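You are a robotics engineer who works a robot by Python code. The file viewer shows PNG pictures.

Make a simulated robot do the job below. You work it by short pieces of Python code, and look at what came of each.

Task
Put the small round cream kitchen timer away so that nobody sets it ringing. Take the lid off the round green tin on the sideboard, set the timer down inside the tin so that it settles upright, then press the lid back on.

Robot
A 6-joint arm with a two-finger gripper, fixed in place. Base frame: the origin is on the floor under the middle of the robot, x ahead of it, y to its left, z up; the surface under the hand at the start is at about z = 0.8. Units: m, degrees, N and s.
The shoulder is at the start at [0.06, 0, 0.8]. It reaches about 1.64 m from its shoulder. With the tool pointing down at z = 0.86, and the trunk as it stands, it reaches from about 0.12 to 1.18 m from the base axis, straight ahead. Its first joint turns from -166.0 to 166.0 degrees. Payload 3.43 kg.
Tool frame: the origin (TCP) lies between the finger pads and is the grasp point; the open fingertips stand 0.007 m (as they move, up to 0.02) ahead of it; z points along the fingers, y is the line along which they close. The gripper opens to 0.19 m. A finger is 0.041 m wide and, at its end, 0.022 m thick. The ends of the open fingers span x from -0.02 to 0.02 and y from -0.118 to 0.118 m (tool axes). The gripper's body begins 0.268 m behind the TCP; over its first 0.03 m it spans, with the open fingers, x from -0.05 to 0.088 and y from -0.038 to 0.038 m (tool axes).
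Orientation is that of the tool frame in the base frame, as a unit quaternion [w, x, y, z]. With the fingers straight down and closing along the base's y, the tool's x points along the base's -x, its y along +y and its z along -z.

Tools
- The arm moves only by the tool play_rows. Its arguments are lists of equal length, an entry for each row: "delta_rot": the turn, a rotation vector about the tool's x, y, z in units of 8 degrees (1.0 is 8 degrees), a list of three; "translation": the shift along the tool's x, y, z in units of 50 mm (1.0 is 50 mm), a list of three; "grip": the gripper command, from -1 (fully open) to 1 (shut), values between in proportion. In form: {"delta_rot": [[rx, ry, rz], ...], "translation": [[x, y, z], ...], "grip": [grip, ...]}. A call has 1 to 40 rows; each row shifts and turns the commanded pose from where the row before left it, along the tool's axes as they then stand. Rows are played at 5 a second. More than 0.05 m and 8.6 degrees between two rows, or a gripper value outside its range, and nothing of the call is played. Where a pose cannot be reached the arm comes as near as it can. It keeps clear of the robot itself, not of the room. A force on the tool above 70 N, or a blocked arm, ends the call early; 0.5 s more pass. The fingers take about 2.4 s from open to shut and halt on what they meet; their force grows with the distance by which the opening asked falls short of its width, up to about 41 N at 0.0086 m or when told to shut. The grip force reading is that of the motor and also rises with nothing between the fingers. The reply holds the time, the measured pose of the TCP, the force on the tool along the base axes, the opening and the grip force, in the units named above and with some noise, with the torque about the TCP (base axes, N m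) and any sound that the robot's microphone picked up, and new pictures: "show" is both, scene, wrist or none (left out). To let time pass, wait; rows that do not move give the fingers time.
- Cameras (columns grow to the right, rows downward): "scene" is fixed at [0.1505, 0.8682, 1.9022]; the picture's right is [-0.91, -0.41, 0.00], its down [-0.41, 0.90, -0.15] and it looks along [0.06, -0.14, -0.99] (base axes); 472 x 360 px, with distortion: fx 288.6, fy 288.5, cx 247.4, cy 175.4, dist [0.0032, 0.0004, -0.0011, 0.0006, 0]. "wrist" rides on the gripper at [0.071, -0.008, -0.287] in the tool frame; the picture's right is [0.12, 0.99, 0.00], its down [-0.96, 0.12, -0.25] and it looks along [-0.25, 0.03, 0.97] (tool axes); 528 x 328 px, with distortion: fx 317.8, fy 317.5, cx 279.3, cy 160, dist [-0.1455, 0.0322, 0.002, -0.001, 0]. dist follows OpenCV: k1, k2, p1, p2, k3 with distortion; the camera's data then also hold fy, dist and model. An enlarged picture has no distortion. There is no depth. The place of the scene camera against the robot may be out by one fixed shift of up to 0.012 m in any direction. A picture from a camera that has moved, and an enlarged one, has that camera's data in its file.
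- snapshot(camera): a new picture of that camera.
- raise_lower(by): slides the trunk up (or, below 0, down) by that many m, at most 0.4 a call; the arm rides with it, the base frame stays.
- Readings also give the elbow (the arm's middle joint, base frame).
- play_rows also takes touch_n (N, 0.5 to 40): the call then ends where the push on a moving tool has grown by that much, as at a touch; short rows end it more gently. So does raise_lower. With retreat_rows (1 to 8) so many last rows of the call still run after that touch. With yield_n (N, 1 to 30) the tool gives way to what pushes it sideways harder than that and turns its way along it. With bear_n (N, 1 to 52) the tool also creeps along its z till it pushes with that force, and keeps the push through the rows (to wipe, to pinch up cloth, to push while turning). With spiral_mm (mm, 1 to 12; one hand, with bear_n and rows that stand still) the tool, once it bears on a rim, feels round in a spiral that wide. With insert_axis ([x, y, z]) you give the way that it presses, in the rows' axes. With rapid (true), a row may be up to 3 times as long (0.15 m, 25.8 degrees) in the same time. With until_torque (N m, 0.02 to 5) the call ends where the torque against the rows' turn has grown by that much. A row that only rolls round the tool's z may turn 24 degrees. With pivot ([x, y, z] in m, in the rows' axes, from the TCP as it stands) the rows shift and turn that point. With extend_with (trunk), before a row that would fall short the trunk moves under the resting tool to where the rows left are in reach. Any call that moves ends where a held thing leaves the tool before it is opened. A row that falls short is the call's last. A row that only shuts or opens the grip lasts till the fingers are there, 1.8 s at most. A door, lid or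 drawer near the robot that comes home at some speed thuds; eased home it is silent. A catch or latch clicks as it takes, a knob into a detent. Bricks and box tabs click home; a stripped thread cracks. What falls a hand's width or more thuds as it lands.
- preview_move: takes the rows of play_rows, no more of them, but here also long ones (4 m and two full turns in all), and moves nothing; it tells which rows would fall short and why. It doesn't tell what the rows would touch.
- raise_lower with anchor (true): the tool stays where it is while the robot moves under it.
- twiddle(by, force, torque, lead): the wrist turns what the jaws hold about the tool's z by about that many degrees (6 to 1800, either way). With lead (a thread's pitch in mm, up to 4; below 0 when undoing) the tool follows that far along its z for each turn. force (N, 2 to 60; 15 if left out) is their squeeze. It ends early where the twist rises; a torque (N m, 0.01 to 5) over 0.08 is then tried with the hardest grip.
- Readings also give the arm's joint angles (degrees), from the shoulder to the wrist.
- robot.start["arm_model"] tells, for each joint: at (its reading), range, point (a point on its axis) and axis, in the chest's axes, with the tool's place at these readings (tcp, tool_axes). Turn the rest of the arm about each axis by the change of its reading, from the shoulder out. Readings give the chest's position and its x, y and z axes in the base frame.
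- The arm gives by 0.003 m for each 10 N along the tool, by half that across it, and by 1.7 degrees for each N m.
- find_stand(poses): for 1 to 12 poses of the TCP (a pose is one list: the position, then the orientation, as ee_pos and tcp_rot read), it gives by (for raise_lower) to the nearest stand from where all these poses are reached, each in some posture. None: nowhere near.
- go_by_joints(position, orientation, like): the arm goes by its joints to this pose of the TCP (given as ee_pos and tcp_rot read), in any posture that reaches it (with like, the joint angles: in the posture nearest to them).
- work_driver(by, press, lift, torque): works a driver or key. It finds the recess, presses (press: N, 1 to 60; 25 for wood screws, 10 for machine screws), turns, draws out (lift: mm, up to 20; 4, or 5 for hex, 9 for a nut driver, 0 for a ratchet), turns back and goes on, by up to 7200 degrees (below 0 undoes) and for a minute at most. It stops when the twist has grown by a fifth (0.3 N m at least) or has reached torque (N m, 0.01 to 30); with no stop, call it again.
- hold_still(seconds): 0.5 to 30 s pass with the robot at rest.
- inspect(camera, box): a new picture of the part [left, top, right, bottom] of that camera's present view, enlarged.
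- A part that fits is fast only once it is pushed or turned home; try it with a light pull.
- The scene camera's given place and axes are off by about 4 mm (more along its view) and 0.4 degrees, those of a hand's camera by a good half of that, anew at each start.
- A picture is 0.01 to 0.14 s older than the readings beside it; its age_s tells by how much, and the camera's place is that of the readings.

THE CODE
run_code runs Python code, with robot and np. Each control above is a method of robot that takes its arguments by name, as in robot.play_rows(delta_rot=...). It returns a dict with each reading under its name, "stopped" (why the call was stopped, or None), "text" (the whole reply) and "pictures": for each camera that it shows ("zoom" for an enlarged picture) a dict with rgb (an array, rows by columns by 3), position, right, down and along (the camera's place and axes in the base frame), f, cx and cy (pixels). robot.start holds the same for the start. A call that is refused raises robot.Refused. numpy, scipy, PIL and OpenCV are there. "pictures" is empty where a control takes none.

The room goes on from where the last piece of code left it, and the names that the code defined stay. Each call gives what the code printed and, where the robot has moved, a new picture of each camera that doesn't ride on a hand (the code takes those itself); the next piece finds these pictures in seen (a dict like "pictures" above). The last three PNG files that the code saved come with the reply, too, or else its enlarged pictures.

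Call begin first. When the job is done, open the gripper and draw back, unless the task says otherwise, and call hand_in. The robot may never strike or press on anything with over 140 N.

Request:
begin()

```text
The code runs in /workdir/runs/start0.
time: 0.0
ee_pos: [0.2031, 0.8261, 1.1389]
tcp_rot: [-0.001, 0.0, 1.0, 0.0]
wrist_force: [0.2, -0.1, -0.1]
moment: [-0.01, -0.01, -0.02]
width: 0.19
gripper_force: 0.0
joint angles: [-80.2, 24.9, 0.0, 55.4, 0.0, 99.7, 80.2]
elbow: [0.1169, 0.3347, 1.4246]
trunk travel left (down, up): [-0.175, 0.065]
chest position: [-0.0006, -0.0003, 0.7996]
chest axes: [[1.0, -0.0002, 0.0], [0.0002, 1.0, -0.0004], [0.0, 0.0004, 1.0]]
at 0 s; pictures: scene
```

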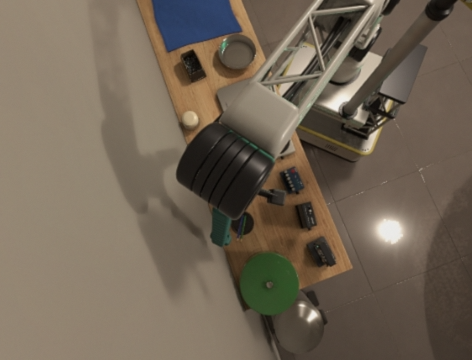

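```python
from PIL import Image
print({k:v for k,v in robot.start.items() if k not in('pictures','text')})
r=robot.snapshot(camera='wrist')
print(r['text'])
for k,v in r['pictures'].items():
    print(k,{a:b for a,b in v.items() if a!='rgb'})
    Image.fromarray(v['rgb']).resize((1056,656),Image.LANCZOS).save('w.png')
v=robot.start['pictures']['scene']
print({a:b for a,b in v.items() if a!='rgb'})
Image.fromarray(v['rgb']).resize((472*3,360*3),Image.LANCZOS).save('s.png')
```

```text
{'stopped': None, 'time': 0.0, 'ee_pos': [0.2031, 0.8261, 1.1389], 'tcp_rot': [-0.001, 0.0, 1.0, 0.0], 'wrist_force': [0.2, -0.1, -0.1], 'moment': [-0.01, -0.01, -0.02], 'width': 0.19, 'gripper_force': 0.0, 'joint angles': [-80.2, 24.9, 0.0, 55.4, 0.0, 99.7, 80.2], 'elbow': [0.1169, 0.3347, 1.4246], 'trunk travel left (down, up)': [-0.175, 0.065], 'chest position': [-0.0006, -0.0003, 0.7996], 'chest axes': [[1.0, -0.0002, 0.0], [0.0002, 1.0, -0.0004], [0.0, 0.0004, 1.0]], 'arm_model': {'at': [-80.21, 24.94, 0.0, 55.36, 0.0, 99.71, 80.22], 'range': [[-164.0, 164.0], [-84.0, 118.0], [0.0, 0.0], [2.0, 147.0], [-164.0, 164.0], [-115.0, 115.0], [-172.0, 172.0]], 'point': [[0.06, -0.0002, -0.2143], [0.06, -0.0003, 0.0001], [0.0752, 0.0878, 0.1926], [0.118, 0.336, 0.6218], [0.1442, 0.4873, 0.6964], [0.2025, 0.8258, 0.7552], [0.2025, 0.8258, 0.6852]], 'axis': [[0.0, 0.0004, -1.0], [-0.9854, 0.17, 0.0001], [0.0, 0.0, 0.0], [-0.9854, 0.17, 0.0001], [0.1676, 0.9713, 0.1689], [-0.9854, 0.17, 0.0], [0.0001, 0.0002, -1.0]], 'slides': [False, False, False, False, False, False, False], 'tcp': [0.2026, 0.8259, 0.3402], 'tool_axes': [[-1.0, 0.0002, -0.0001], [0.0002, 1.0, 0.0002], [0.0001, 0.0002, -1.0]]}}
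taken
wrist {'position': array([0.1322, 0.8178, 1.426 ]), 'right': array([-1.184e-01,  9.929e-01, -9.000e-04]), 'down': array([0.962 , 0.115 , 0.2475]), 'along': array([ 0.2459,  0.0284, -0.9689]), 'f': 317.8, 'cx': 279.3, 'cy': 160.0, 'fy': 317.5, 'dist': array([-0.1455,  0.0322,  0.002 , -0.001 ,  0.    ]), 'model': 'radial', 'age_s': 0.02}
{'position': array([0.1505, 0.8682, 1.9022]), 'right': array([-0.9105, -0.4135,  0.    ]), 'down': array([-0.4086,  0.8998, -0.1529]), 'along': array([ 0.0632, -0.1392, -0.9882]), 'f': 288.6, 'cx': 247.4, 'cy': 175.4, 'fy': 288.5, 'dist': array([ 0.0032,  0.0004, -0.0011,  0.0006,  0.    ]), 'model': 'radial', 'age_s': 0.101}
at 0 s; pictures: w.png, s.png
```

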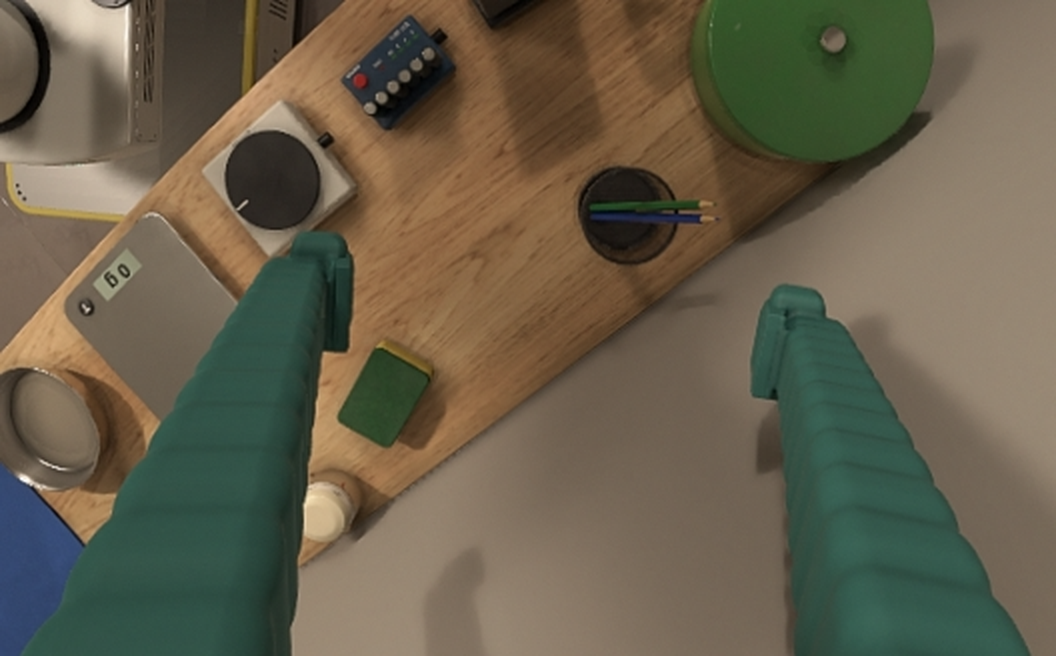

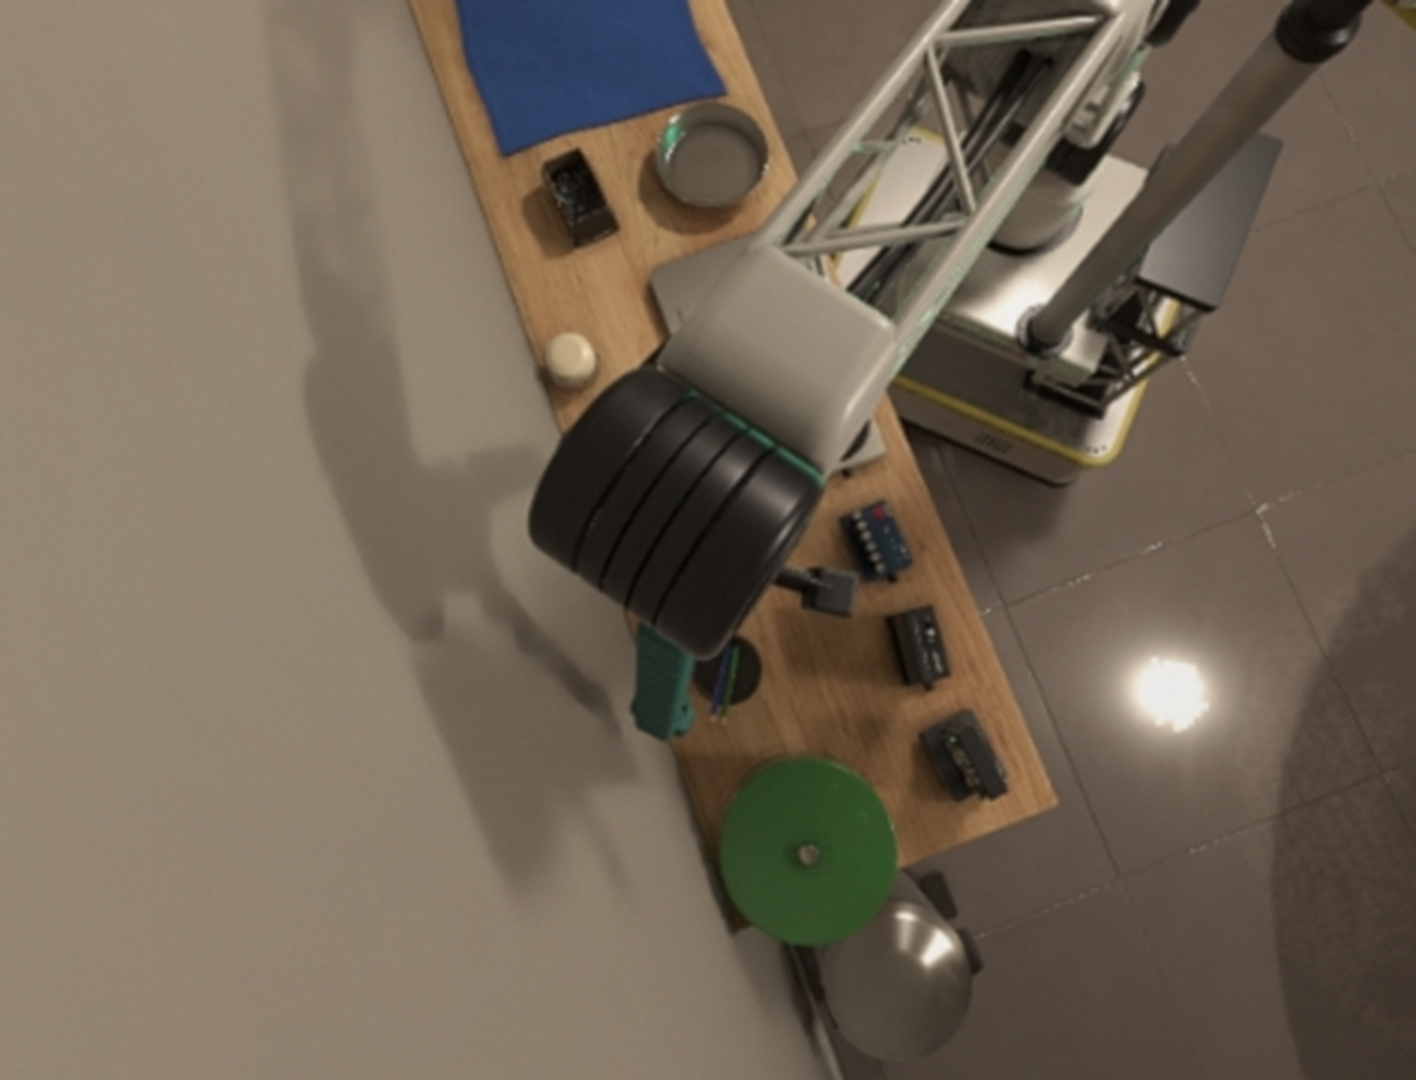

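```python
import cv2
from scipy.spatial.transform import Rotation as Ro
def Rq(q): return Ro.from_quat([q[1],q[2],q[3],q[0]])
def toq(R):
    q=R.as_quat(); return [q[3],q[0],q[1],q[2]]
def Kd(c):
    K=np.array([[c['f'],0,c['cx']],[0,c.get('fy',c['f']),c['cy']],[0,0,1.]])
    d=np.array(c.get('dist',np.zeros(5)),float)
    return K,d
def ray(c,u,v):
    K,d=Kd(c)
    p=cv2.undistortPointsIter(np.array([[[u,v]]],float),K,d,None,None,(3,50,1e-9))[0,0]
    w=p[0]*np.array(c['right'])+p[1]*np.array(c['down'])+np.array(c['along'])
    return np.array(c['position']),w/np.linalg.norm(w)
def onz(c,u,v,z):
    o,w=ray(c,u,v); return o+w*(z-o[2])/w[2]
def proj(c,P):
    K,d=Kd(c); P=np.atleast_2d(P)-np.array(c['position'])
    M=np.array([c['right'],c['down'],c['along']])
    X=P@M.T
    return cv2.projectPoints(X.astype(float),np.zeros(3),np.zeros(3),K,d)[0][:,0]
def tri(rs):
    A=np.zeros((3,3));b=np.zeros(3)
    for o,w in rs:
        M=np.eye(3)-np.outer(w,w);A+=M;b+=M@o
    P=np.linalg.solve(A,b)
    return P,[np.linalg.norm(np.cross(P-o,w)) for o,w in rs]
def save(c,name,s=2):
    im=Image.fromarray(c['rgb']); im.resize((int(im.width*s),int(im.height*s)),Image.LANCZOS).save(name)
W0=r['pictures']['wrist'];S0=robot.start['pictures']['scene']
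print(tri([ray(W0,833/2,39/2),ray(S0,808/3,854/3)]))
print(tri([ray(W0,325/2,510/2),ray(S0,570/3,357/3)]))
for (u,v) in [(1057,802),(735,930),(410,0),(725,0),(680,770),(550,385)]:
    print(u,v,onz(S0,u/3,v/3,0.8))
z1=robot.inspect(camera='wrist',box=[130,220,210,290])
z2=robot.inspect(camera='wrist',box=[330,0,490,100])
z3=robot.inspect(camera='scene',box=[160,90,220,150])
print({a:b for a,b in z1['pictures']['zoom'].items() if a!='rgb'},z1['pictures']['zoom']['rgb'].shape)
```

```text
(array([-0.00527743,  1.03756428,  0.86914376]), [np.float64(0.0031753695000663247), np.float64(0.0031753695000661815)])
(array([0.50292794, 0.61790665, 0.86192653]), [np.float64(0.0024018465130341165), np.float64(0.002401846513034232)])
1057 802 [-0.27233875  0.86544067  0.8       ]
735 930 [0.02578044 1.16408432 0.8       ]
410 0 [0.96210649 0.22090453 0.8       ]
725 0 [0.55550377 0.03593019 0.8       ]
680 770 [0.16492883 1.02230833 0.8       ]
550 385 [0.5302663  0.64611838 0.8       ]
{'position': array([0.1322, 0.8178, 1.426 ]), 'right': array([-1.184e-01,  9.929e-01, -9.000e-04]), 'down': array([0.962 , 0.115 , 0.2475]), 'along': array([ 0.2459,  0.0284, -0.9689]), 'f': 1362.7, 'cx': 752.2, 'cy': -260.3, 'age_s': 0.02} (328, 528, 3)
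at 0 s; pictures: 003_zoom.png, 004_zoom.png, 005_zoom.png
```

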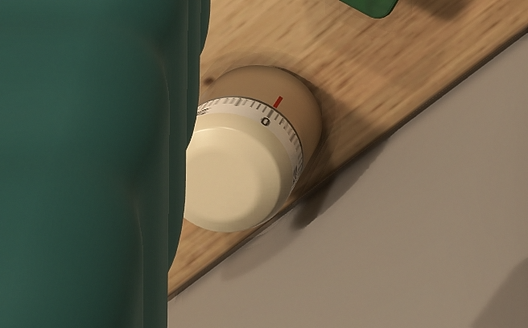

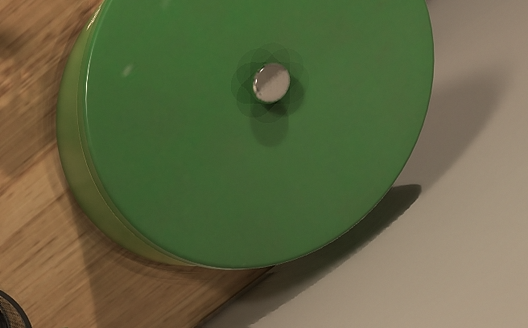

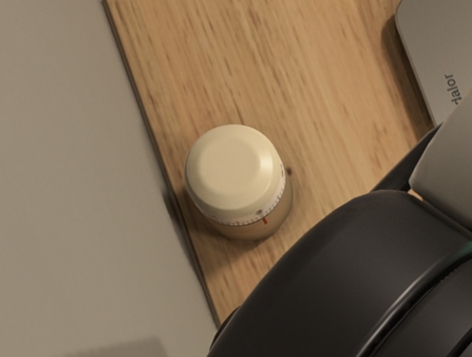

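```python
print(onz(S0,785/3,945/3,0),onz(S0,815/3,1078/3,0))
N=np.array([1,1,0])/2**.5; T=np.array([1,-1,0])/2**.5; Z=np.array([0,0,1.])
st={'r':robot.start,'g':-1.0}
def pose():
    r=st['r']; return np.array(r['ee_pos']),Rq(r['tcp_rot'])
def brief(r):
    print({k:r.get(k) for k in ['time','ee_pos','tcp_rot','wrist_force','moment','width','gripper_force','stopped']})
def mkrows(p0,R0,p1,R1,step=0.03,astep=6,n=None,ease=True):
    rv=(R0.inv()*R1).as_rotvec(); ang=np.degrees(np.linalg.norm(rv))
    if n is None:
        n=max(1,int(np.ceil(max(np.linalg.norm(p1-p0)/step,ang/astep))))
    if ease and n>=3:
        w=np.array([.33,.67]+[1]*(n-2)+[.67,.33])
    else: w=np.ones(n)
    s=np.concatenate([[0],np.cumsum(w)/w.sum()])
    dr=[];tr=[]
    for a,b in zip(s[:-1],s[1:]):
        Ra=R0*Ro.from_rotvec(rv*a)
        tr.append((Ra.inv().apply((p1-p0)*(b-a))/0.05).tolist())
        dr.append((np.degrees(rv*(b-a))/8).tolist())
    return dr,tr
def move(p=None,R=None,g=None,step=0.03,astep=6,n=None,hold=0,quiet=False,ease=True,**kw):
    p0,R0=pose()
    p=p0 if p is None else np.array(p,float); R=R0 if R is None else R
    if g is not None: st['g']=g
    dr,tr=mkrows(p0,R0,p,R,step,astep,n,ease)
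    dr+=[[0,0,0]]*hold; tr+=[[0,0,0]]*hold
    r=robot.play_rows(delta_rot=dr,translation=tr,grip=[st['g']]*len(dr),**kw)
    st['r']=r
    if not quiet: brief(r)
    return r
def ori(yaw=45,tilt=0):
    # tool down, yaw about base z from the start pose; tilt>0: fingers point towards the side opposite to the camera
    return Ro.from_euler('z',yaw,degrees=True)*Ro.from_quat([0,1,0,0])*Ro.from_euler('y',-tilt,degrees=True)
def snap(cam='wrist',name=None,s=2):
    c=robot.snapshot(camera=cam)['pictures'][cam]
    if name: save(c,name,s)
    return c
def zoom(cam,box,name=None,s=2):
    c=robot.inspect(camera=cam,box=[int(round(b)) for b in box])['pictures']['zoom']
    if name: save(c,name,s)
    return c
print(ori(45,15).as_matrix())
p,_=pose()
r=move(p-0.12*N+0.02*Z,ori(45,0))
print(r['text'])
W1=snap('wrist','w.png')
```

```text
[-0.17103777  1.36270073  0.        ] [-0.32917689  1.56927785  0.        ]
[[-0.6830127  -0.70710678  0.1830127 ]
 [-0.6830127   0.70710678  0.1830127 ]
 [-0.25881905  0.         -0.96592583]]
{'time': 1.3, 'ee_pos': [0.18, 0.8037, 1.146], 'tcp_rot': [0.002, -0.107, 0.994, -0.001], 'wrist_force': [-0.2, 0.0, -0.3], 'moment': [-0.02, 0.04, -0.01], 'width': 0.19, 'gripper_force': 0.0, 'stopped': None}
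time: 1.3
ee_pos: [0.18, 0.8037, 1.146]
tcp_rot: [0.002, -0.107, 0.994, -0.001]
wrist_force: [-0.2, 0.0, -0.3]
moment: [-0.02, 0.04, -0.01]
width: 0.19
gripper_force: 0.0
joint angles: [-81.7, 22.2, 0.0, 59.2, -0.2, 98.6, 69.4]
elbow: [0.1042, 0.3073, 1.4391]
out of reach, approached as far as the arm can: row 4 (row 4: the arm would meet the robot's body; short by 0.012 m and 5.0 degrees)
joints allow a turn about the tool's z of: [100.0, -240.0]
trunk travel left (down, up): [-0.175, 0.065]
chest position: [-0.0006, -0.0004, 0.7996]
chest axes: [[1.0, 0.0, 0.0], [0.0, 1.0, -0.0003], [0.0, 0.0003, 1.0]]
at 1 s; pictures: scene, w.png
```

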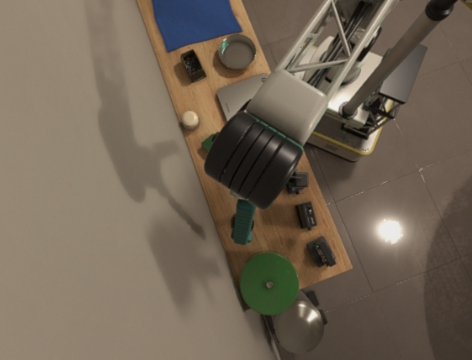

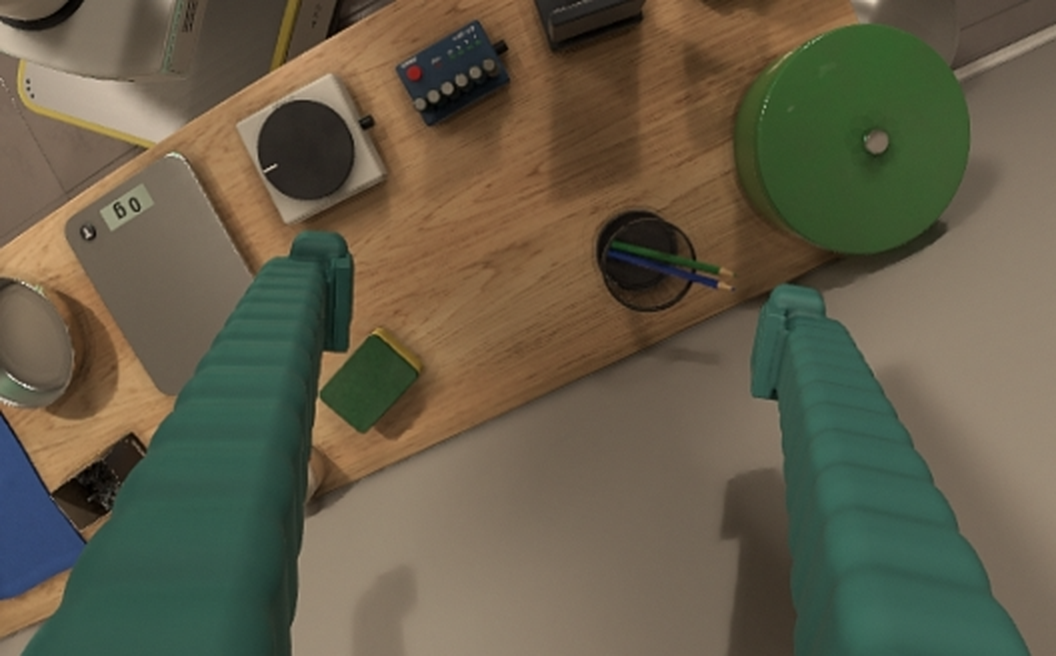

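```python
def prev(ps):
    p0,R0=pose();dr=[];tr=[]
    for p1,R1 in ps:
        p1=np.array(p1,float)
        a,b=mkrows(p0,R0,p1,R1,0.05,8,ease=False);dr+=a;tr+=b;p0,R0=p1,R1
    r=robot.preview_move(delta_rot=dr,translation=tr,grip=[st['g']]*len(dr))
    print(len(dr),r['text']);return r
for P,R in [([-0.005,1.037,1.1],ori(45,0)),([-0.005,1.037,0.87],ori(45,0)),([0.19,0.76,0.83],ori(45,0)),([0.19,0.76,1.0],ori(45,0)),([0.5,0.62,0.83],ori(45,15)),([-0.005,1.037,0.83],ori(45,15))]:
    print(P); prev([(P,R)])
    print(robot.find_stand(poses=[list(P)+toq(R)])['text'])
```

```text
[-0.005, 1.037, 1.1]
7 would fall short: row 1, 2, 3, 4 (row 1: the arm would meet the robot's body; short by 0.043 m and 5.0 degrees; no clear posture reaches the last pose from here; it does with the tool turned by [21.0, 21.0, 0.0] degrees about the base axes; with extend_with the robot looks for a place from which the rows are in reach)
by: None
[-0.005, 1.037, 0.87]
9 would fall short: row 1, 2, 3, 4, 5, 6, 7 (row 1: the arm would meet the robot's body; short by 0.045 m and 4.0 degrees; another posture of the arm reaches the last pose; with extend_with the robot looks for a place from which the rows are in reach)
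by: 0.0
[0.19, 0.76, 0.83]
7 would fall short: row 1, 2, 3, 4, 5, 6, 7 (row 1: the arm would meet the robot's body; short by 0.041 m and 4.0 degrees; another posture of the arm reaches the last pose; with extend_with the robot looks for a place from which the rows are in reach)
by: 0.0
[0.19, 0.76, 1.0]
5 would fall short: row 1, 2, 3, 4, 5 (row 1: the arm would meet the robot's body; short by 0.025 m and 5.0 degrees; another posture of the arm reaches the last pose; with extend_with the robot looks for a place from which the rows are in reach)
by: 0.0
[0.5, 0.62, 0.83]
10 every row is in reach
by: 0.0
[-0.005, 1.037, 0.83]
9 would fall short: row 1, 2, 3, 4, 5, 6, 7, 8, 9 (row 1: the arm would meet the robot's body; short by 0.048 m and 4.0 degrees; another posture of the arm reaches the last pose; with extend_with the robot looks for a place from which the rows are in reach)
by: 0.0
at 1 s; pictures: scene
```

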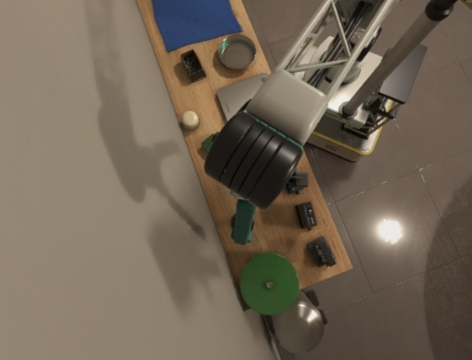

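```python
AM=robot.start['arm_model']
def fk(q,chest=np.array([0,0,0.7996])):
    M=np.eye(4)
    for i in range(7):
        ax=np.array(AM['axis'][i]);
        if np.linalg.norm(ax)<.5: continue
        Ri=Ro.from_rotvec(ax/np.linalg.norm(ax)*np.radians(q[i]-AM['at'][i])).as_matrix();pt=np.array(AM['point'][i])
        A=np.eye(4);A[:3,:3]=Ri;A[:3,3]=pt-Ri@pt;M=M@A
    return M[:3,:3]@np.array(AM['tcp'])+M[:3,3]+chest, Ro.from_matrix(M[:3,:3]@np.array(AM['tool_axes']).T)
from scipy.optimize import least_squares
def ik(P,R,q0=None,cz=0.7996):
    q0=np.array(st['r']['joint angles'] if q0 is None else q0,float);idx=[0,1,3,4,5,6]
    def f(x):
        q=q0.copy();q[idx]=x;p,r=fk(q,np.array([0,0,cz]));return np.concatenate([p-P,(r.inv()*R).as_rotvec()*.3])
    s=least_squares(f,q0[idx]);q=q0.copy();q[idx]=s.x;return q.round(1)
print(fk(st['r']['joint angles'])[0])
for xy in [(-0.005,1.037),(0.09,0.95),(0.19,0.76),(0.1,0.85)]:
    for z in [0.83,0.9,0.95,1.0,1.05,1.1]:
        P=np.array([*xy,z]);R=ori(45,0)
        print(P,ik(P,R),robot.find_stand(poses=[list(P)+toq(R)])['text'])
```

```text
[0.17849733 0.80185351 1.14584032]
[-0.005  1.037  0.83 ] [-93.6  44.    0.   54.8   0.   81.3  48.6] by: 0.0
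[-0.005  1.037  0.9  ] [-93.6  44.1   0.   46.8   0.   89.1  48.6] by: 0.0
[-0.005  1.037  0.95 ] [-93.6  45.1   0.   39.2   0.   95.8  48.6] by: None
[-0.005  1.037  1.   ] [-93.6  47.6   0.   28.    0.  104.4  48.6] by: None
[-0.005  1.037  1.05 ] [-93.6  53.4   0.    9.2   0.  116.5  48.6] by: None
[-0.005  1.037  1.1  ] [-93.6  51.    0.    9.1   0.  116.3  48.6] by: None
[0.09 0.95 0.83] [-88.2  35.2   0.   71.9   0.   72.9  43.2] by: 0.0
[0.09 0.95 0.9 ] [-88.2  34.3   0.   65.8   0.   80.   43.2] by: 0.0
[0.09 0.95 0.95] [-88.2  34.1   0.   60.5   0.   85.4  43.2] by: 0.0
[0.09 0.95 1.  ] [-88.2  34.5   0.   54.3   0.   91.2  43.2] by: 0.0
[0.09 0.95 1.05] [-88.2  35.5   0.   46.7   0.   97.8  43.2] by: 0.0
[0.09 0.95 1.1 ] [-88.2  37.7   0.   36.6   0.  105.7  43.2] by: None
[0.19 0.76 0.83] [-80.3  20.9   0.   97.2   0.   62.   35.3] by: 0.0
[0.19 0.76 0.9 ] [-80.3  19.    0.   91.9   0.   69.1  35.3] by: 0.0
[0.19 0.76 0.95] [-80.3  18.1   0.   87.6   0.   74.3  35.3] by: 0.0
[0.19 0.76 1.  ] [-80.3  17.6   0.   82.8   0.   79.7  35.3] by: 0.0
[0.19 0.76 1.05] [-80.3  17.4   0.   77.5   0.   85.2  35.3] by: 0.0
[0.19 0.76 1.1 ] [-80.3  17.7   0.   71.5   0.   90.9  35.3] by: 0.0
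[0.1  0.85 0.83] [-87.3  27.    0.   86.9   0.   66.1  42.3] by: 0.0
[0.1  0.85 0.9 ] [-87.3  25.5   0.   81.4   0.   73.1  42.3] by: None
[0.1  0.85 0.95] [-87.3  24.8   0.   76.9   0.   78.3  42.3] by: None
[0.1  0.85 1.  ] [-87.3  24.5   0.   71.8   0.   83.7  42.3] by: None
[0.1  0.85 1.05] [-87.3  24.7   0.   66.    0.   89.4  42.3] by: None
[0.1  0.85 1.1 ] [-87.3  25.3   0.   59.2   0.   95.4  42.3] by: None
at 1 s; pictures: scene
```

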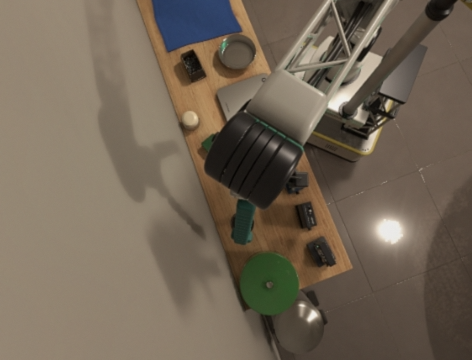

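```python
import time
t0=time.time()
def fs(P,R):
    r=robot.find_stand(poses=[list(map(float,P))+toq(R)]); return r.get('by')
for z in [0.87,0.93,1.0]:
    print('z',z)
    for y in [1.1,1.05,1.0,0.95,0.9,0.85,0.8]:
        print(y,[fs([x,y,z],ori(45,0)) for x in [-0.04,0.0,0.04,0.08,0.12,0.16]])
    print(time.time()-t0)
    if time.time()-t0>100: break
```

```text
z 0.87
1.1 [None, None, None, None, None, None]
1.05 [0.0, 0.0, 0.0, 0.0, 0.0, 0.0]
1.0 [0.0, 0.0, 0.0, 0.0, 0.0, 0.0]
0.95 [0.0, 0.0, 0.0, 0.0, 0.0, 0.0]
0.9 [0.0, 0.0, 0.0, 0.0, 0.0, 0.0]
0.85 [None, None, None, None, None, 0.0]
0.8 [None, None, None, None, None, None]
3.153635263442993
z 0.93
1.1 [None, None, None, None, None, None]
1.05 [None, None, None, None, None, None]
1.0 [0.0, 0.0, 0.0, 0.0, 0.0, 0.0]
0.95 [0.0, 0.0, 0.0, 0.0, 0.0, 0.0]
0.9 [None, 0.0, 0.0, 0.0, 0.0, 0.0]
0.85 [None, None, None, None, None, 0.0]
0.8 [None, None, None, None, None, None]
6.26873254776001
z 1.0
1.1 [None, None, None, None, None, None]
1.05 [None, None, None, None, None, None]
1.0 [None, None, None, None, None, None]
0.95 [0.0, 0.0, 0.0, 0.0, 0.0, 0.0]
0.9 [-0.1, 0.0, 0.0, 0.0, 0.0, 0.0]
0.85 [None, None, None, None, None, -0.1]
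0.8 [None, None, None, None, None, None]
9.26336145401001
at 1 s; pictures: scene
```

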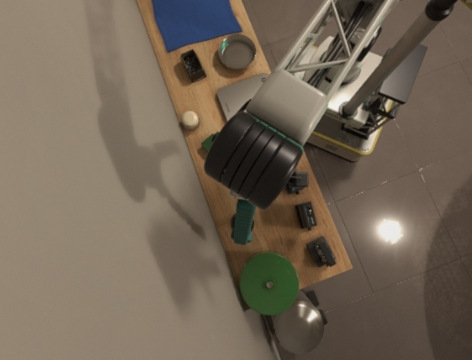

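```python
import re
def prevpts(pts):
    p0,R0=pose();dr=[];tr=[]
    for p1,R1 in pts:
        p1=np.array(p1,float)
        a,b=mkrows(p0,R0,p1,R1,n=1,ease=False);dr+=a;tr+=b;p0,R0=p1,R1
    r=robot.preview_move(delta_rot=dr,translation=tr,grip=[st['g']]*len(dr))
    return r
R=ori(45,0)
def pol(a,r,z): return np.array([0.06+r*np.cos(np.radians(a)),r*np.sin(np.radians(a)),z])
for z in [0.9,1.0,1.08]:
  for a in [80,83,86,90,94,98]:
    pre=[(pol(80,0.83,1.12),R),(pol(80,0.92,1.05),R),(pol(a,0.94,z),R)]
    rs=np.arange(0.93,0.70,-0.01)
    t=prevpts(pre+[(pol(a,x,z),R) for x in rs])['text']
    m=re.search(r'row (\d+)',t)
    k=int(m.group(1)) if 'short' in t else None
    print(z,a,None if k is None else (k, round(rs[max(k-4,0)],2), ik(pol(a,rs[max(k-4,0)],z),R)[:4]), t[t.find('('):][:60])
```

```text
0.9 80 None h
0.9 83 (13, np.float64(0.84), array([-83. ,  24.6,   0. ,  82.9])) (row 13: the arm would meet the robot's body; short by 0.006
0.9 86 (11, np.float64(0.86), array([-86. ,  26.2,   0. ,  80.1])) (row 11: the arm would meet the robot's body; short by 0.005
0.9 90 (10, np.float64(0.87), array([-90. ,  27.1,   0. ,  78.7])) (row 10: the arm would meet the robot's body; short by 0.006
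0.9 94 (9, np.float64(0.88), array([-94. ,  27.9,   0. ,  77.2])) (row 9: the arm would meet the robot's body; short by 0.008 
0.9 98 (6, np.float64(0.91), array([-98. ,  30.6,   0. ,  72.6])) (row 6: the arm would meet the robot's body; short by 0.006 
1.0 80 None h
1.0 83 (12, np.float64(0.85), array([-83. ,  24.4,   0. ,  71.9])) (row 12: the arm would meet the robot's body; short by 0.006
1.0 86 (10, np.float64(0.87), array([-86. ,  26.3,   0. ,  68.9])) (row 10: the arm would meet the robot's body; short by 0.004
1.0 90 (9, np.float64(0.88), array([-90. ,  27.2,   0. ,  67.3])) (row 9: the arm would meet the robot's body; short by 0.004 
1.0 94 (8, np.float64(0.89), array([-94. ,  28.2,   0. ,  65.6])) (row 8: the arm would meet the robot's body; short by 0.004 
1.0 98 (6, np.float64(0.91), array([-98. ,  30.2,   0. ,  62.1])) (row 6: the arm would meet the robot's body; short by 0.01 m
1.08 80 None h
1.08 83 (13, np.float64(0.84), array([-83. ,  23.9,   0. ,  63.9])) (row 13: the arm would meet the robot's body; short by 0.011
1.08 86 (11, np.float64(0.86), array([-86. ,  25.9,   0. ,  60.5])) (row 11: the arm would meet the robot's body; short by 0.008
1.08 90 (10, np.float64(0.87), array([-90. ,  26.9,   0. ,  58.8])) (row 10: the arm would meet the robot's body; short by 0.006
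1.08 94 (9, np.float64(0.88), array([-94. ,  28. ,   0. ,  56.9])) (row 9: the arm would meet the robot's body; short by 0.005 
1.08 98 (7, np.float64(0.9), array([-98. ,  30.2,   0. ,  53. ])) (row 7: the arm would meet the robot's body; short by 0.008
at 1 s; pictures: scene
```

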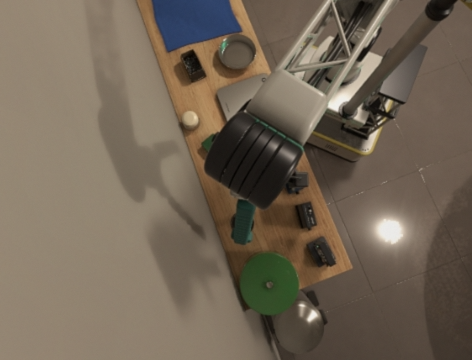

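```python
r=move(pol(79,0.80,1.16),ori(45,0),astep=5)
print(r['text'][-330:])
W2=snap('wrist','w2.png')
r=move(pol(62,0.66,1.16),ori(45,0))
W3=snap('wrist','w3.png')
S3=snap('scene','s3.png',3)
```

```text
{'time': 3.4, 'ee_pos': [0.212, 0.7841, 1.1588], 'tcp_rot': [-0.004, -0.383, 0.924, 0.003], 'wrist_force': [0.1, -0.7, -0.1], 'moment': [0.05, 0.04, 0.0], 'width': 0.19, 'gripper_force': 0.0, 'stopped': None}
0.19
gripper_force: 0.0
joint angles: [-78.7, 21.2, 0.0, 59.3, 0.6, 99.4, 33.8]
elbow: [0.1203, 0.2952, 1.4428]
joints allow a turn about the tool's z of: [130.0, -200.0]
trunk travel left (down, up): [-0.175, 0.065]
chest position: [-0.0006, -0.0004, 0.7996]
chest axes: [[1.0, 0.0, 0.0], [0.0, 1.0, -0.0003], [0.0, 0.0003, 1.0]]
{'time': 6.0, 'ee_pos': [0.3694, 0.5831, 1.1619], 'tcp_rot': [0.001, -0.382, 0.924, 0.001], 'wrist_force': [0.2, 0.0, -0.6], 'moment': [-0.06, 0.01, 0.01], 'width': 0.19, 'gripper_force': 0.1, 'stopped': None}
at 6 s; pictures: scene, w2.png, w3.png, s3.png
```

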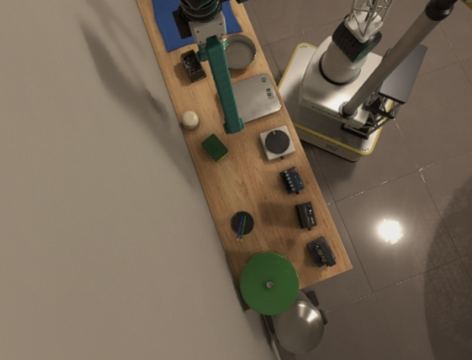

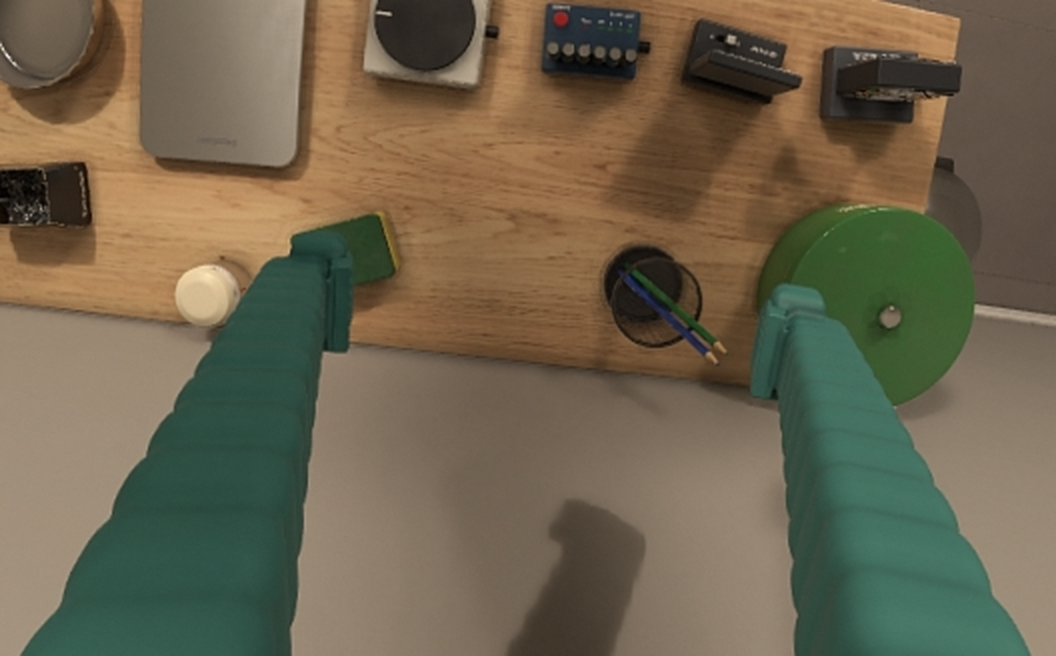

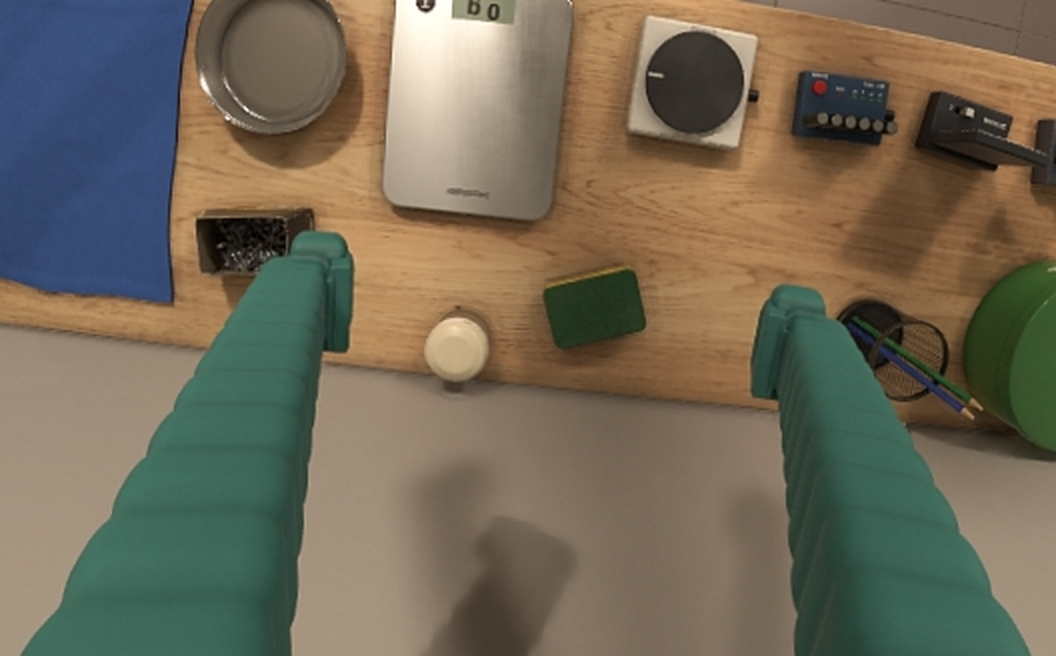

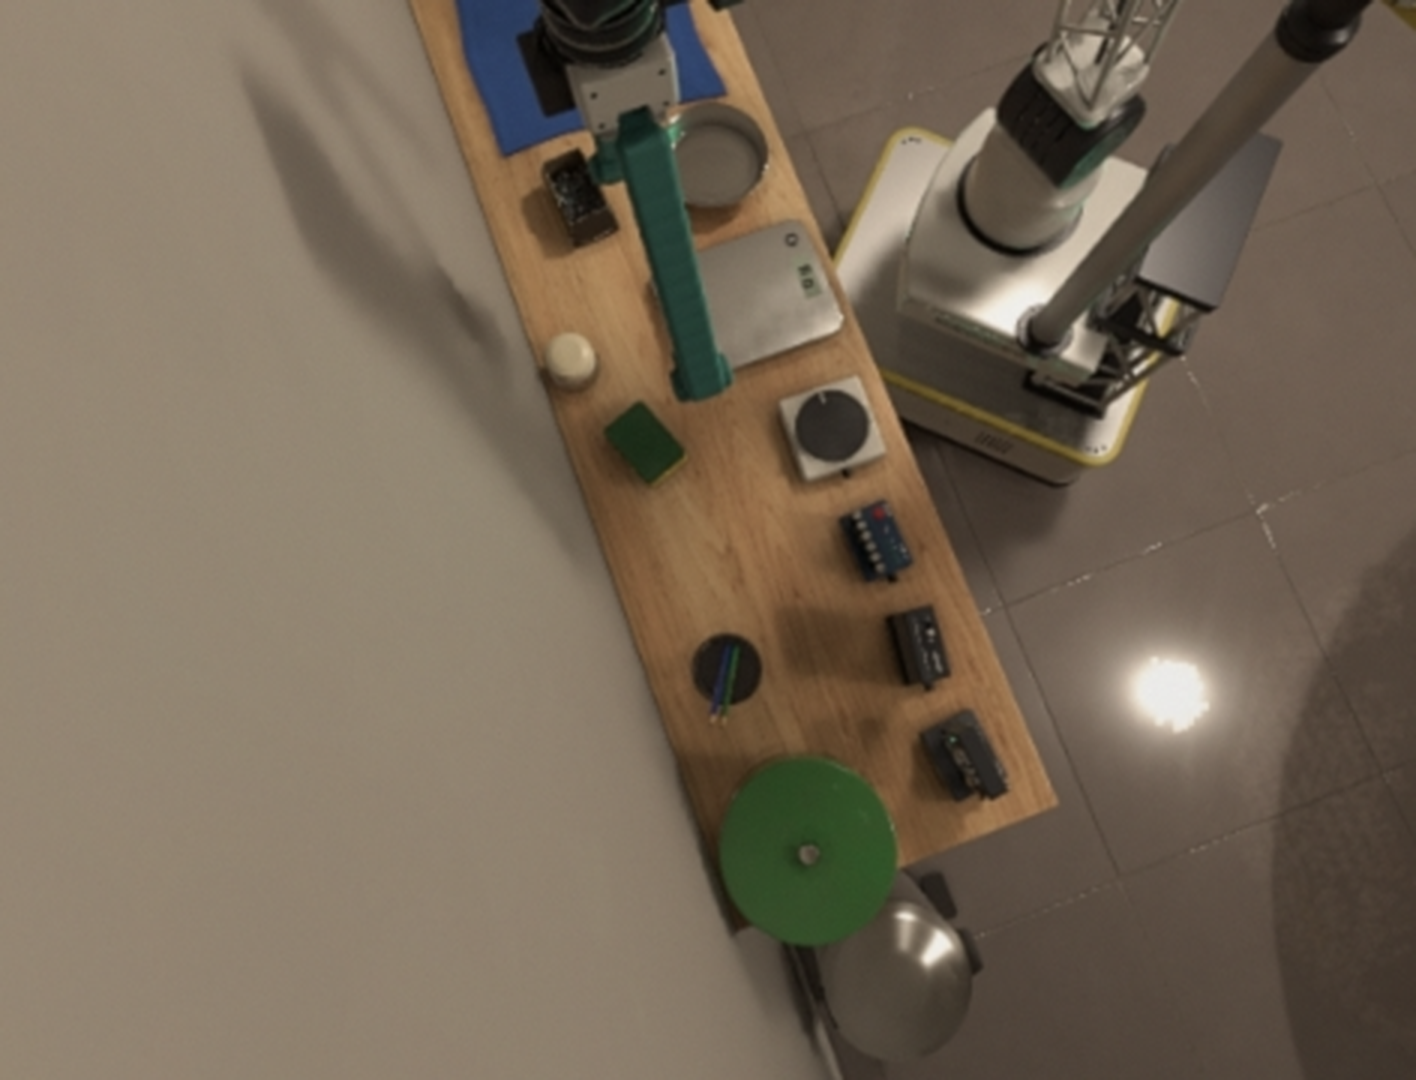

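```python
def TN(P): return np.round([P@T,P@N,P[2]],4)
def fromTN(t,n,z): return t*T+n*N+z*Z
def tr2(name,*obs):
    P,e=tri([ray(c,u/s,v/s) for c,u,v,s in obs]); print(name,P.round(4),'tn',TN(P),np.round(e,4)); return P
def ray2(c,u,v,s): return ray(c,(u+.5)/s-.5,(v+.5)/s-.5)
def tr2(name,*obs):
    P,e=tri([ray2(c,u,v,s) for c,u,v,s in obs]); print(name,P.round(4),'tn',TN(P),np.round(e,4)); return P
tr2('knob',(W0,833,39,2),(W1,876,141,2),(W2,891,317,2))
tr2('knob+S',(W0,833,39,2),(W1,876,141,2),(W2,891,317,2),(S3,808,854,3))
tr2('pencil',(W0,719,219,2),(W1,734,289,2),(W2,717,364,2),(W3,974,419,2))
tr2('pencil2',(W0,714,204,2),(W1,734,274,2),(W2,726,353,2),(W3,983,410,2))
tr2('timer',(W0,323,513,2),(W2,203,297,2),(W3,456,351,2))
tr2('red btn',(W0,360,80,2),(W1,414,73,2),(W2,561,18,2),(W3,819,87,2))
tr2('corner',(W2,960,17,2),(S3,1057,802,3))
tr2('white corner',(W0,357,188,2),(W1,386,174,2),(W2,477,85,2),(W3,740,148,2))
tr2('sponge corner',(W0,388,447,2),(W1,364,433,2),(W3,560,348,2))
tr2('tall dev',(W2,960,78,2),(S3,990,797,3))
for z in [0.76,0.78,0.8]:
    print(z,[TN(onz(c,u/2,v/2,z))[1] for c,u,v in [(W0,500,410),(W1,500,410),(W2,500,358),(W3,600,392),(W3,100,336)]])
```

```text
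knob [0.003  1.0308 0.8896] tn [-0.7268  0.731   0.8896] [0.001  0.0012 0.0022]
knob+S [-8.000e-04  1.035e+00  8.801e-01] tn [-0.7324  0.7313  0.8801] [0.0014 0.0007 0.0035 0.0044]
pencil [0.1619 0.9451 0.9367] tn [-0.5538  0.7828  0.9367] [0.0009 0.0014 0.0029 0.0007]
pencil2 [0.1508 0.9392 0.9407] tn [-0.5575  0.7708  0.9407] [0.001  0.002  0.0024 0.0009]
timer [0.523  0.6103 0.8446] tn [-0.0617  0.8013  0.8446] [0.0038 0.0038 0.0011]
red btn [0.0802 0.6255 0.8203] tn [-0.3856  0.499   0.8203] [0.0017 0.0013 0.002  0.0013]
corner [-0.2843  0.8663  0.7611] tn [-0.8136  0.4116  0.7611] [0.0021 0.0021]
white corner [0.1797 0.6266 0.8184] tn [-0.316   0.5702  0.8184] [0.0016 0.0024 0.0039 0.0011]
sponge corner [0.4411 0.676  0.8275] tn [-0.1661  0.7899  0.8275] [0.0016 0.0008 0.002 ]
tall dev [-0.1696  0.8895  0.8837] tn [-0.7488  0.509   0.8837] [0.0027 0.0027]
0.76 [np.float64(0.8465), np.float64(0.8511), np.float64(0.8583), np.float64(0.8605), np.float64(0.8661)]
0.78 [np.float64(0.8413), np.float64(0.8444), np.float64(0.8518), np.float64(0.853), np.float64(0.8585)]
0.8 [np.float64(0.836), np.float64(0.8378), np.float64(0.8453), np.float64(0.8455), np.float64(0.8508)]
at 6 s; pictures: none, as the robot has not moved
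```

```python
def ortho(c,z,t0,t1,n0,n1,res=0.001):
    ts=np.arange(t1,t0,-res);ns=np.arange(n0,n1,res)
    TT,NN=np.meshgrid(ts,ns)
    P=TT.reshape(-1,1)*T+NN.reshape(-1,1)*N+z*Z
    K,d=Kd(c);M=np.array([c['right'],c['down'],c['along']]);X=(P-c['position'])@M.T
    x=X[:,0]/X[:,2];y=X[:,1]/X[:,2];r2=x*x+y*y
    f=1+d[0]*r2+d[1]*r2*r2
    u=(x*f+2*d[2]*x*y+d[3]*(r2+2*x*x))*K[0,0]+K[0,2];v=(y*f+d[2]*(r2+2*y*y)+2*d[3]*x*y)*K[1,1]+K[1,2]
    return cv2.remap(c['rgb'],u.reshape(TT.shape).astype('f4'),v.reshape(TT.shape).astype('f4'),cv2.INTER_CUBIC)
def hp(im):
    g=cv2.cvtColor(im,cv2.COLOR_RGB2GRAY).astype('f4');return cv2.GaussianBlur(g,(0,0),1)-cv2.GaussianBlur(g,(0,0),6)
for z in [0.77,0.78,0.79,0.80,0.81]:
    out=[]
    for A,B in [(W2,W3),(W0,W2),(W1,W3)]:
        a=hp(ortho(A,z,-0.42,-0.29,0.6,0.70));b=hp(ortho(B,z,-0.44,-0.27,0.58,0.72))
        m=cv2.matchTemplate(b,a,cv2.TM_CCOEFF_NORMED);_,mx,_,l=cv2.minMaxLoc(m);out.append((round(mx,2),l[0]-20,l[1]-20))
    print(z,out)
r=move(fromTN(-0.06,0.72,1.0),ori(45,20))
W4=snap('wrist','w4.png')
```

```text
0.77 [(0.91, 11, 0), (0.94, 1, 5), (0.91, 12, 4)]
0.78 [(0.9, 7, 0), (0.92, 0, 4), (0.9, 7, 3)]
0.79 [(0.9, 4, -1), (0.94, -2, 4), (0.91, 2, 3)]
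0.8 [(0.89, 0, -1), (0.94, -3, 3), (0.89, -4, 2)]
0.81 [(0.88, -4, -2), (0.91, -4, 3), (0.9, -9, 2)]
{'time': 8.4, 'ee_pos': [0.4671, 0.5533, 1.0001], 'tcp_rot': [0.161, -0.378, 0.909, 0.066], 'wrist_force': [0.3, -0.2, -0.3], 'moment': [-0.04, -0.01, -0.03], 'width': 0.19, 'gripper_force': 0.0, 'stopped': None}
at 8 s; pictures: scene, w4.png
```

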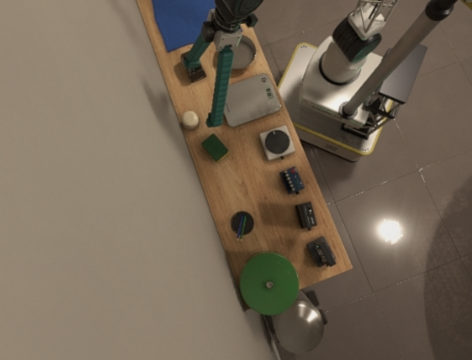

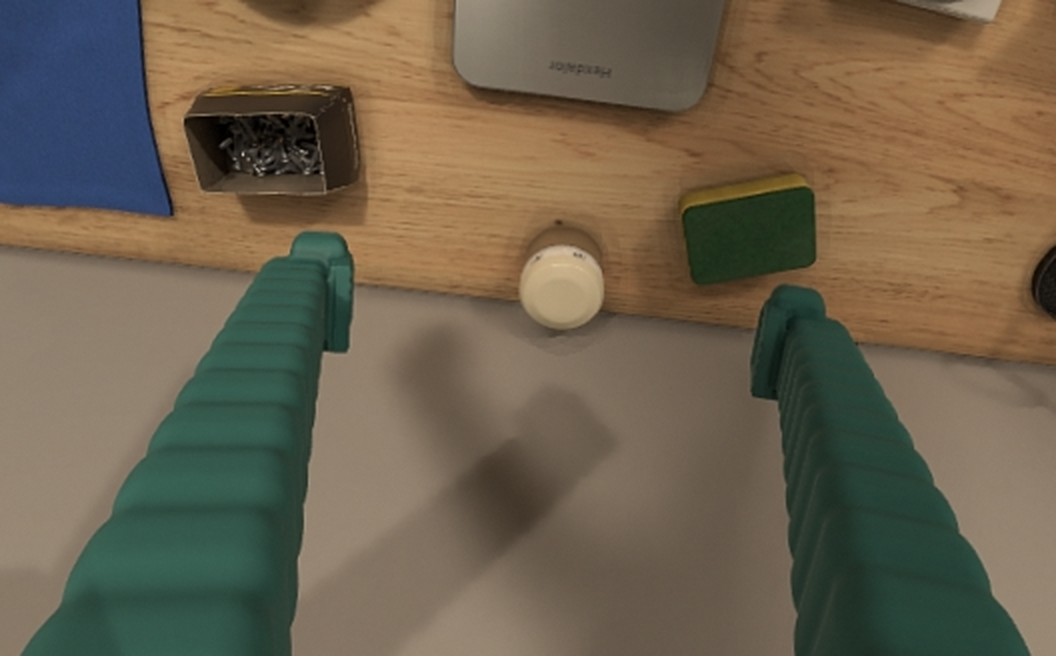

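```python
Z4=zoom('wrist',[240,100,320,175],'z4.png')
tgt=(fromTN(-0.06,0.70,0.96),ori(45,45))
print(ik(*tgt)); prev([tgt])
```

```text
[-60.7  -9.5   0.  134.1 -44.5  15.9  54.6]
4 every row is in reach
at 8 s; pictures: scene, z4.png
```

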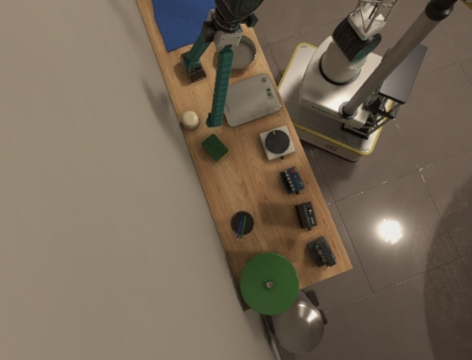

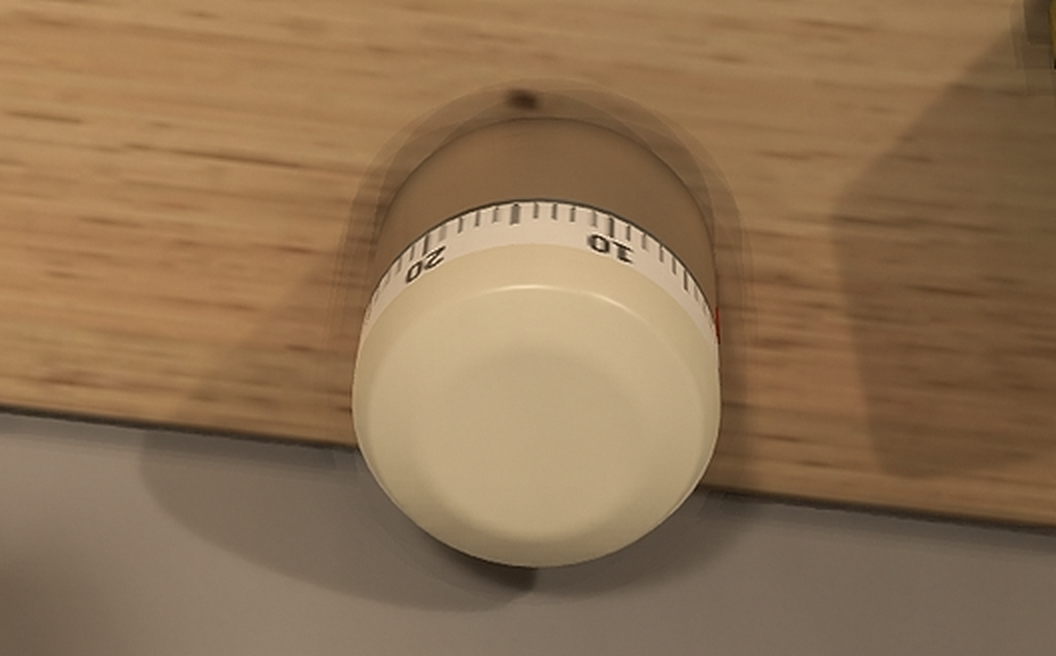

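```python
r=move(fromTN(-0.06,0.70,0.95),ori(45,40),astep=5)
W5=snap('wrist','w5.png')
u,v=proj(W5,fromTN(-0.062,0.80,0.825))[0]
Z5=zoom('wrist',[u-45,v-35,u+45,v+35],'z5.png')
```

```text
{'time': 9.9, 'ee_pos': [0.453, 0.5341, 0.9494], 'tcp_rot': [0.318, -0.359, 0.868, 0.13], 'wrist_force': [0.1, -0.3, 0.2], 'moment': [0.07, -0.04, 0.0], 'width': 0.19, 'gripper_force': 0.0, 'stopped': None}
at 10 s; pictures: scene, w5.png, z5.png
```

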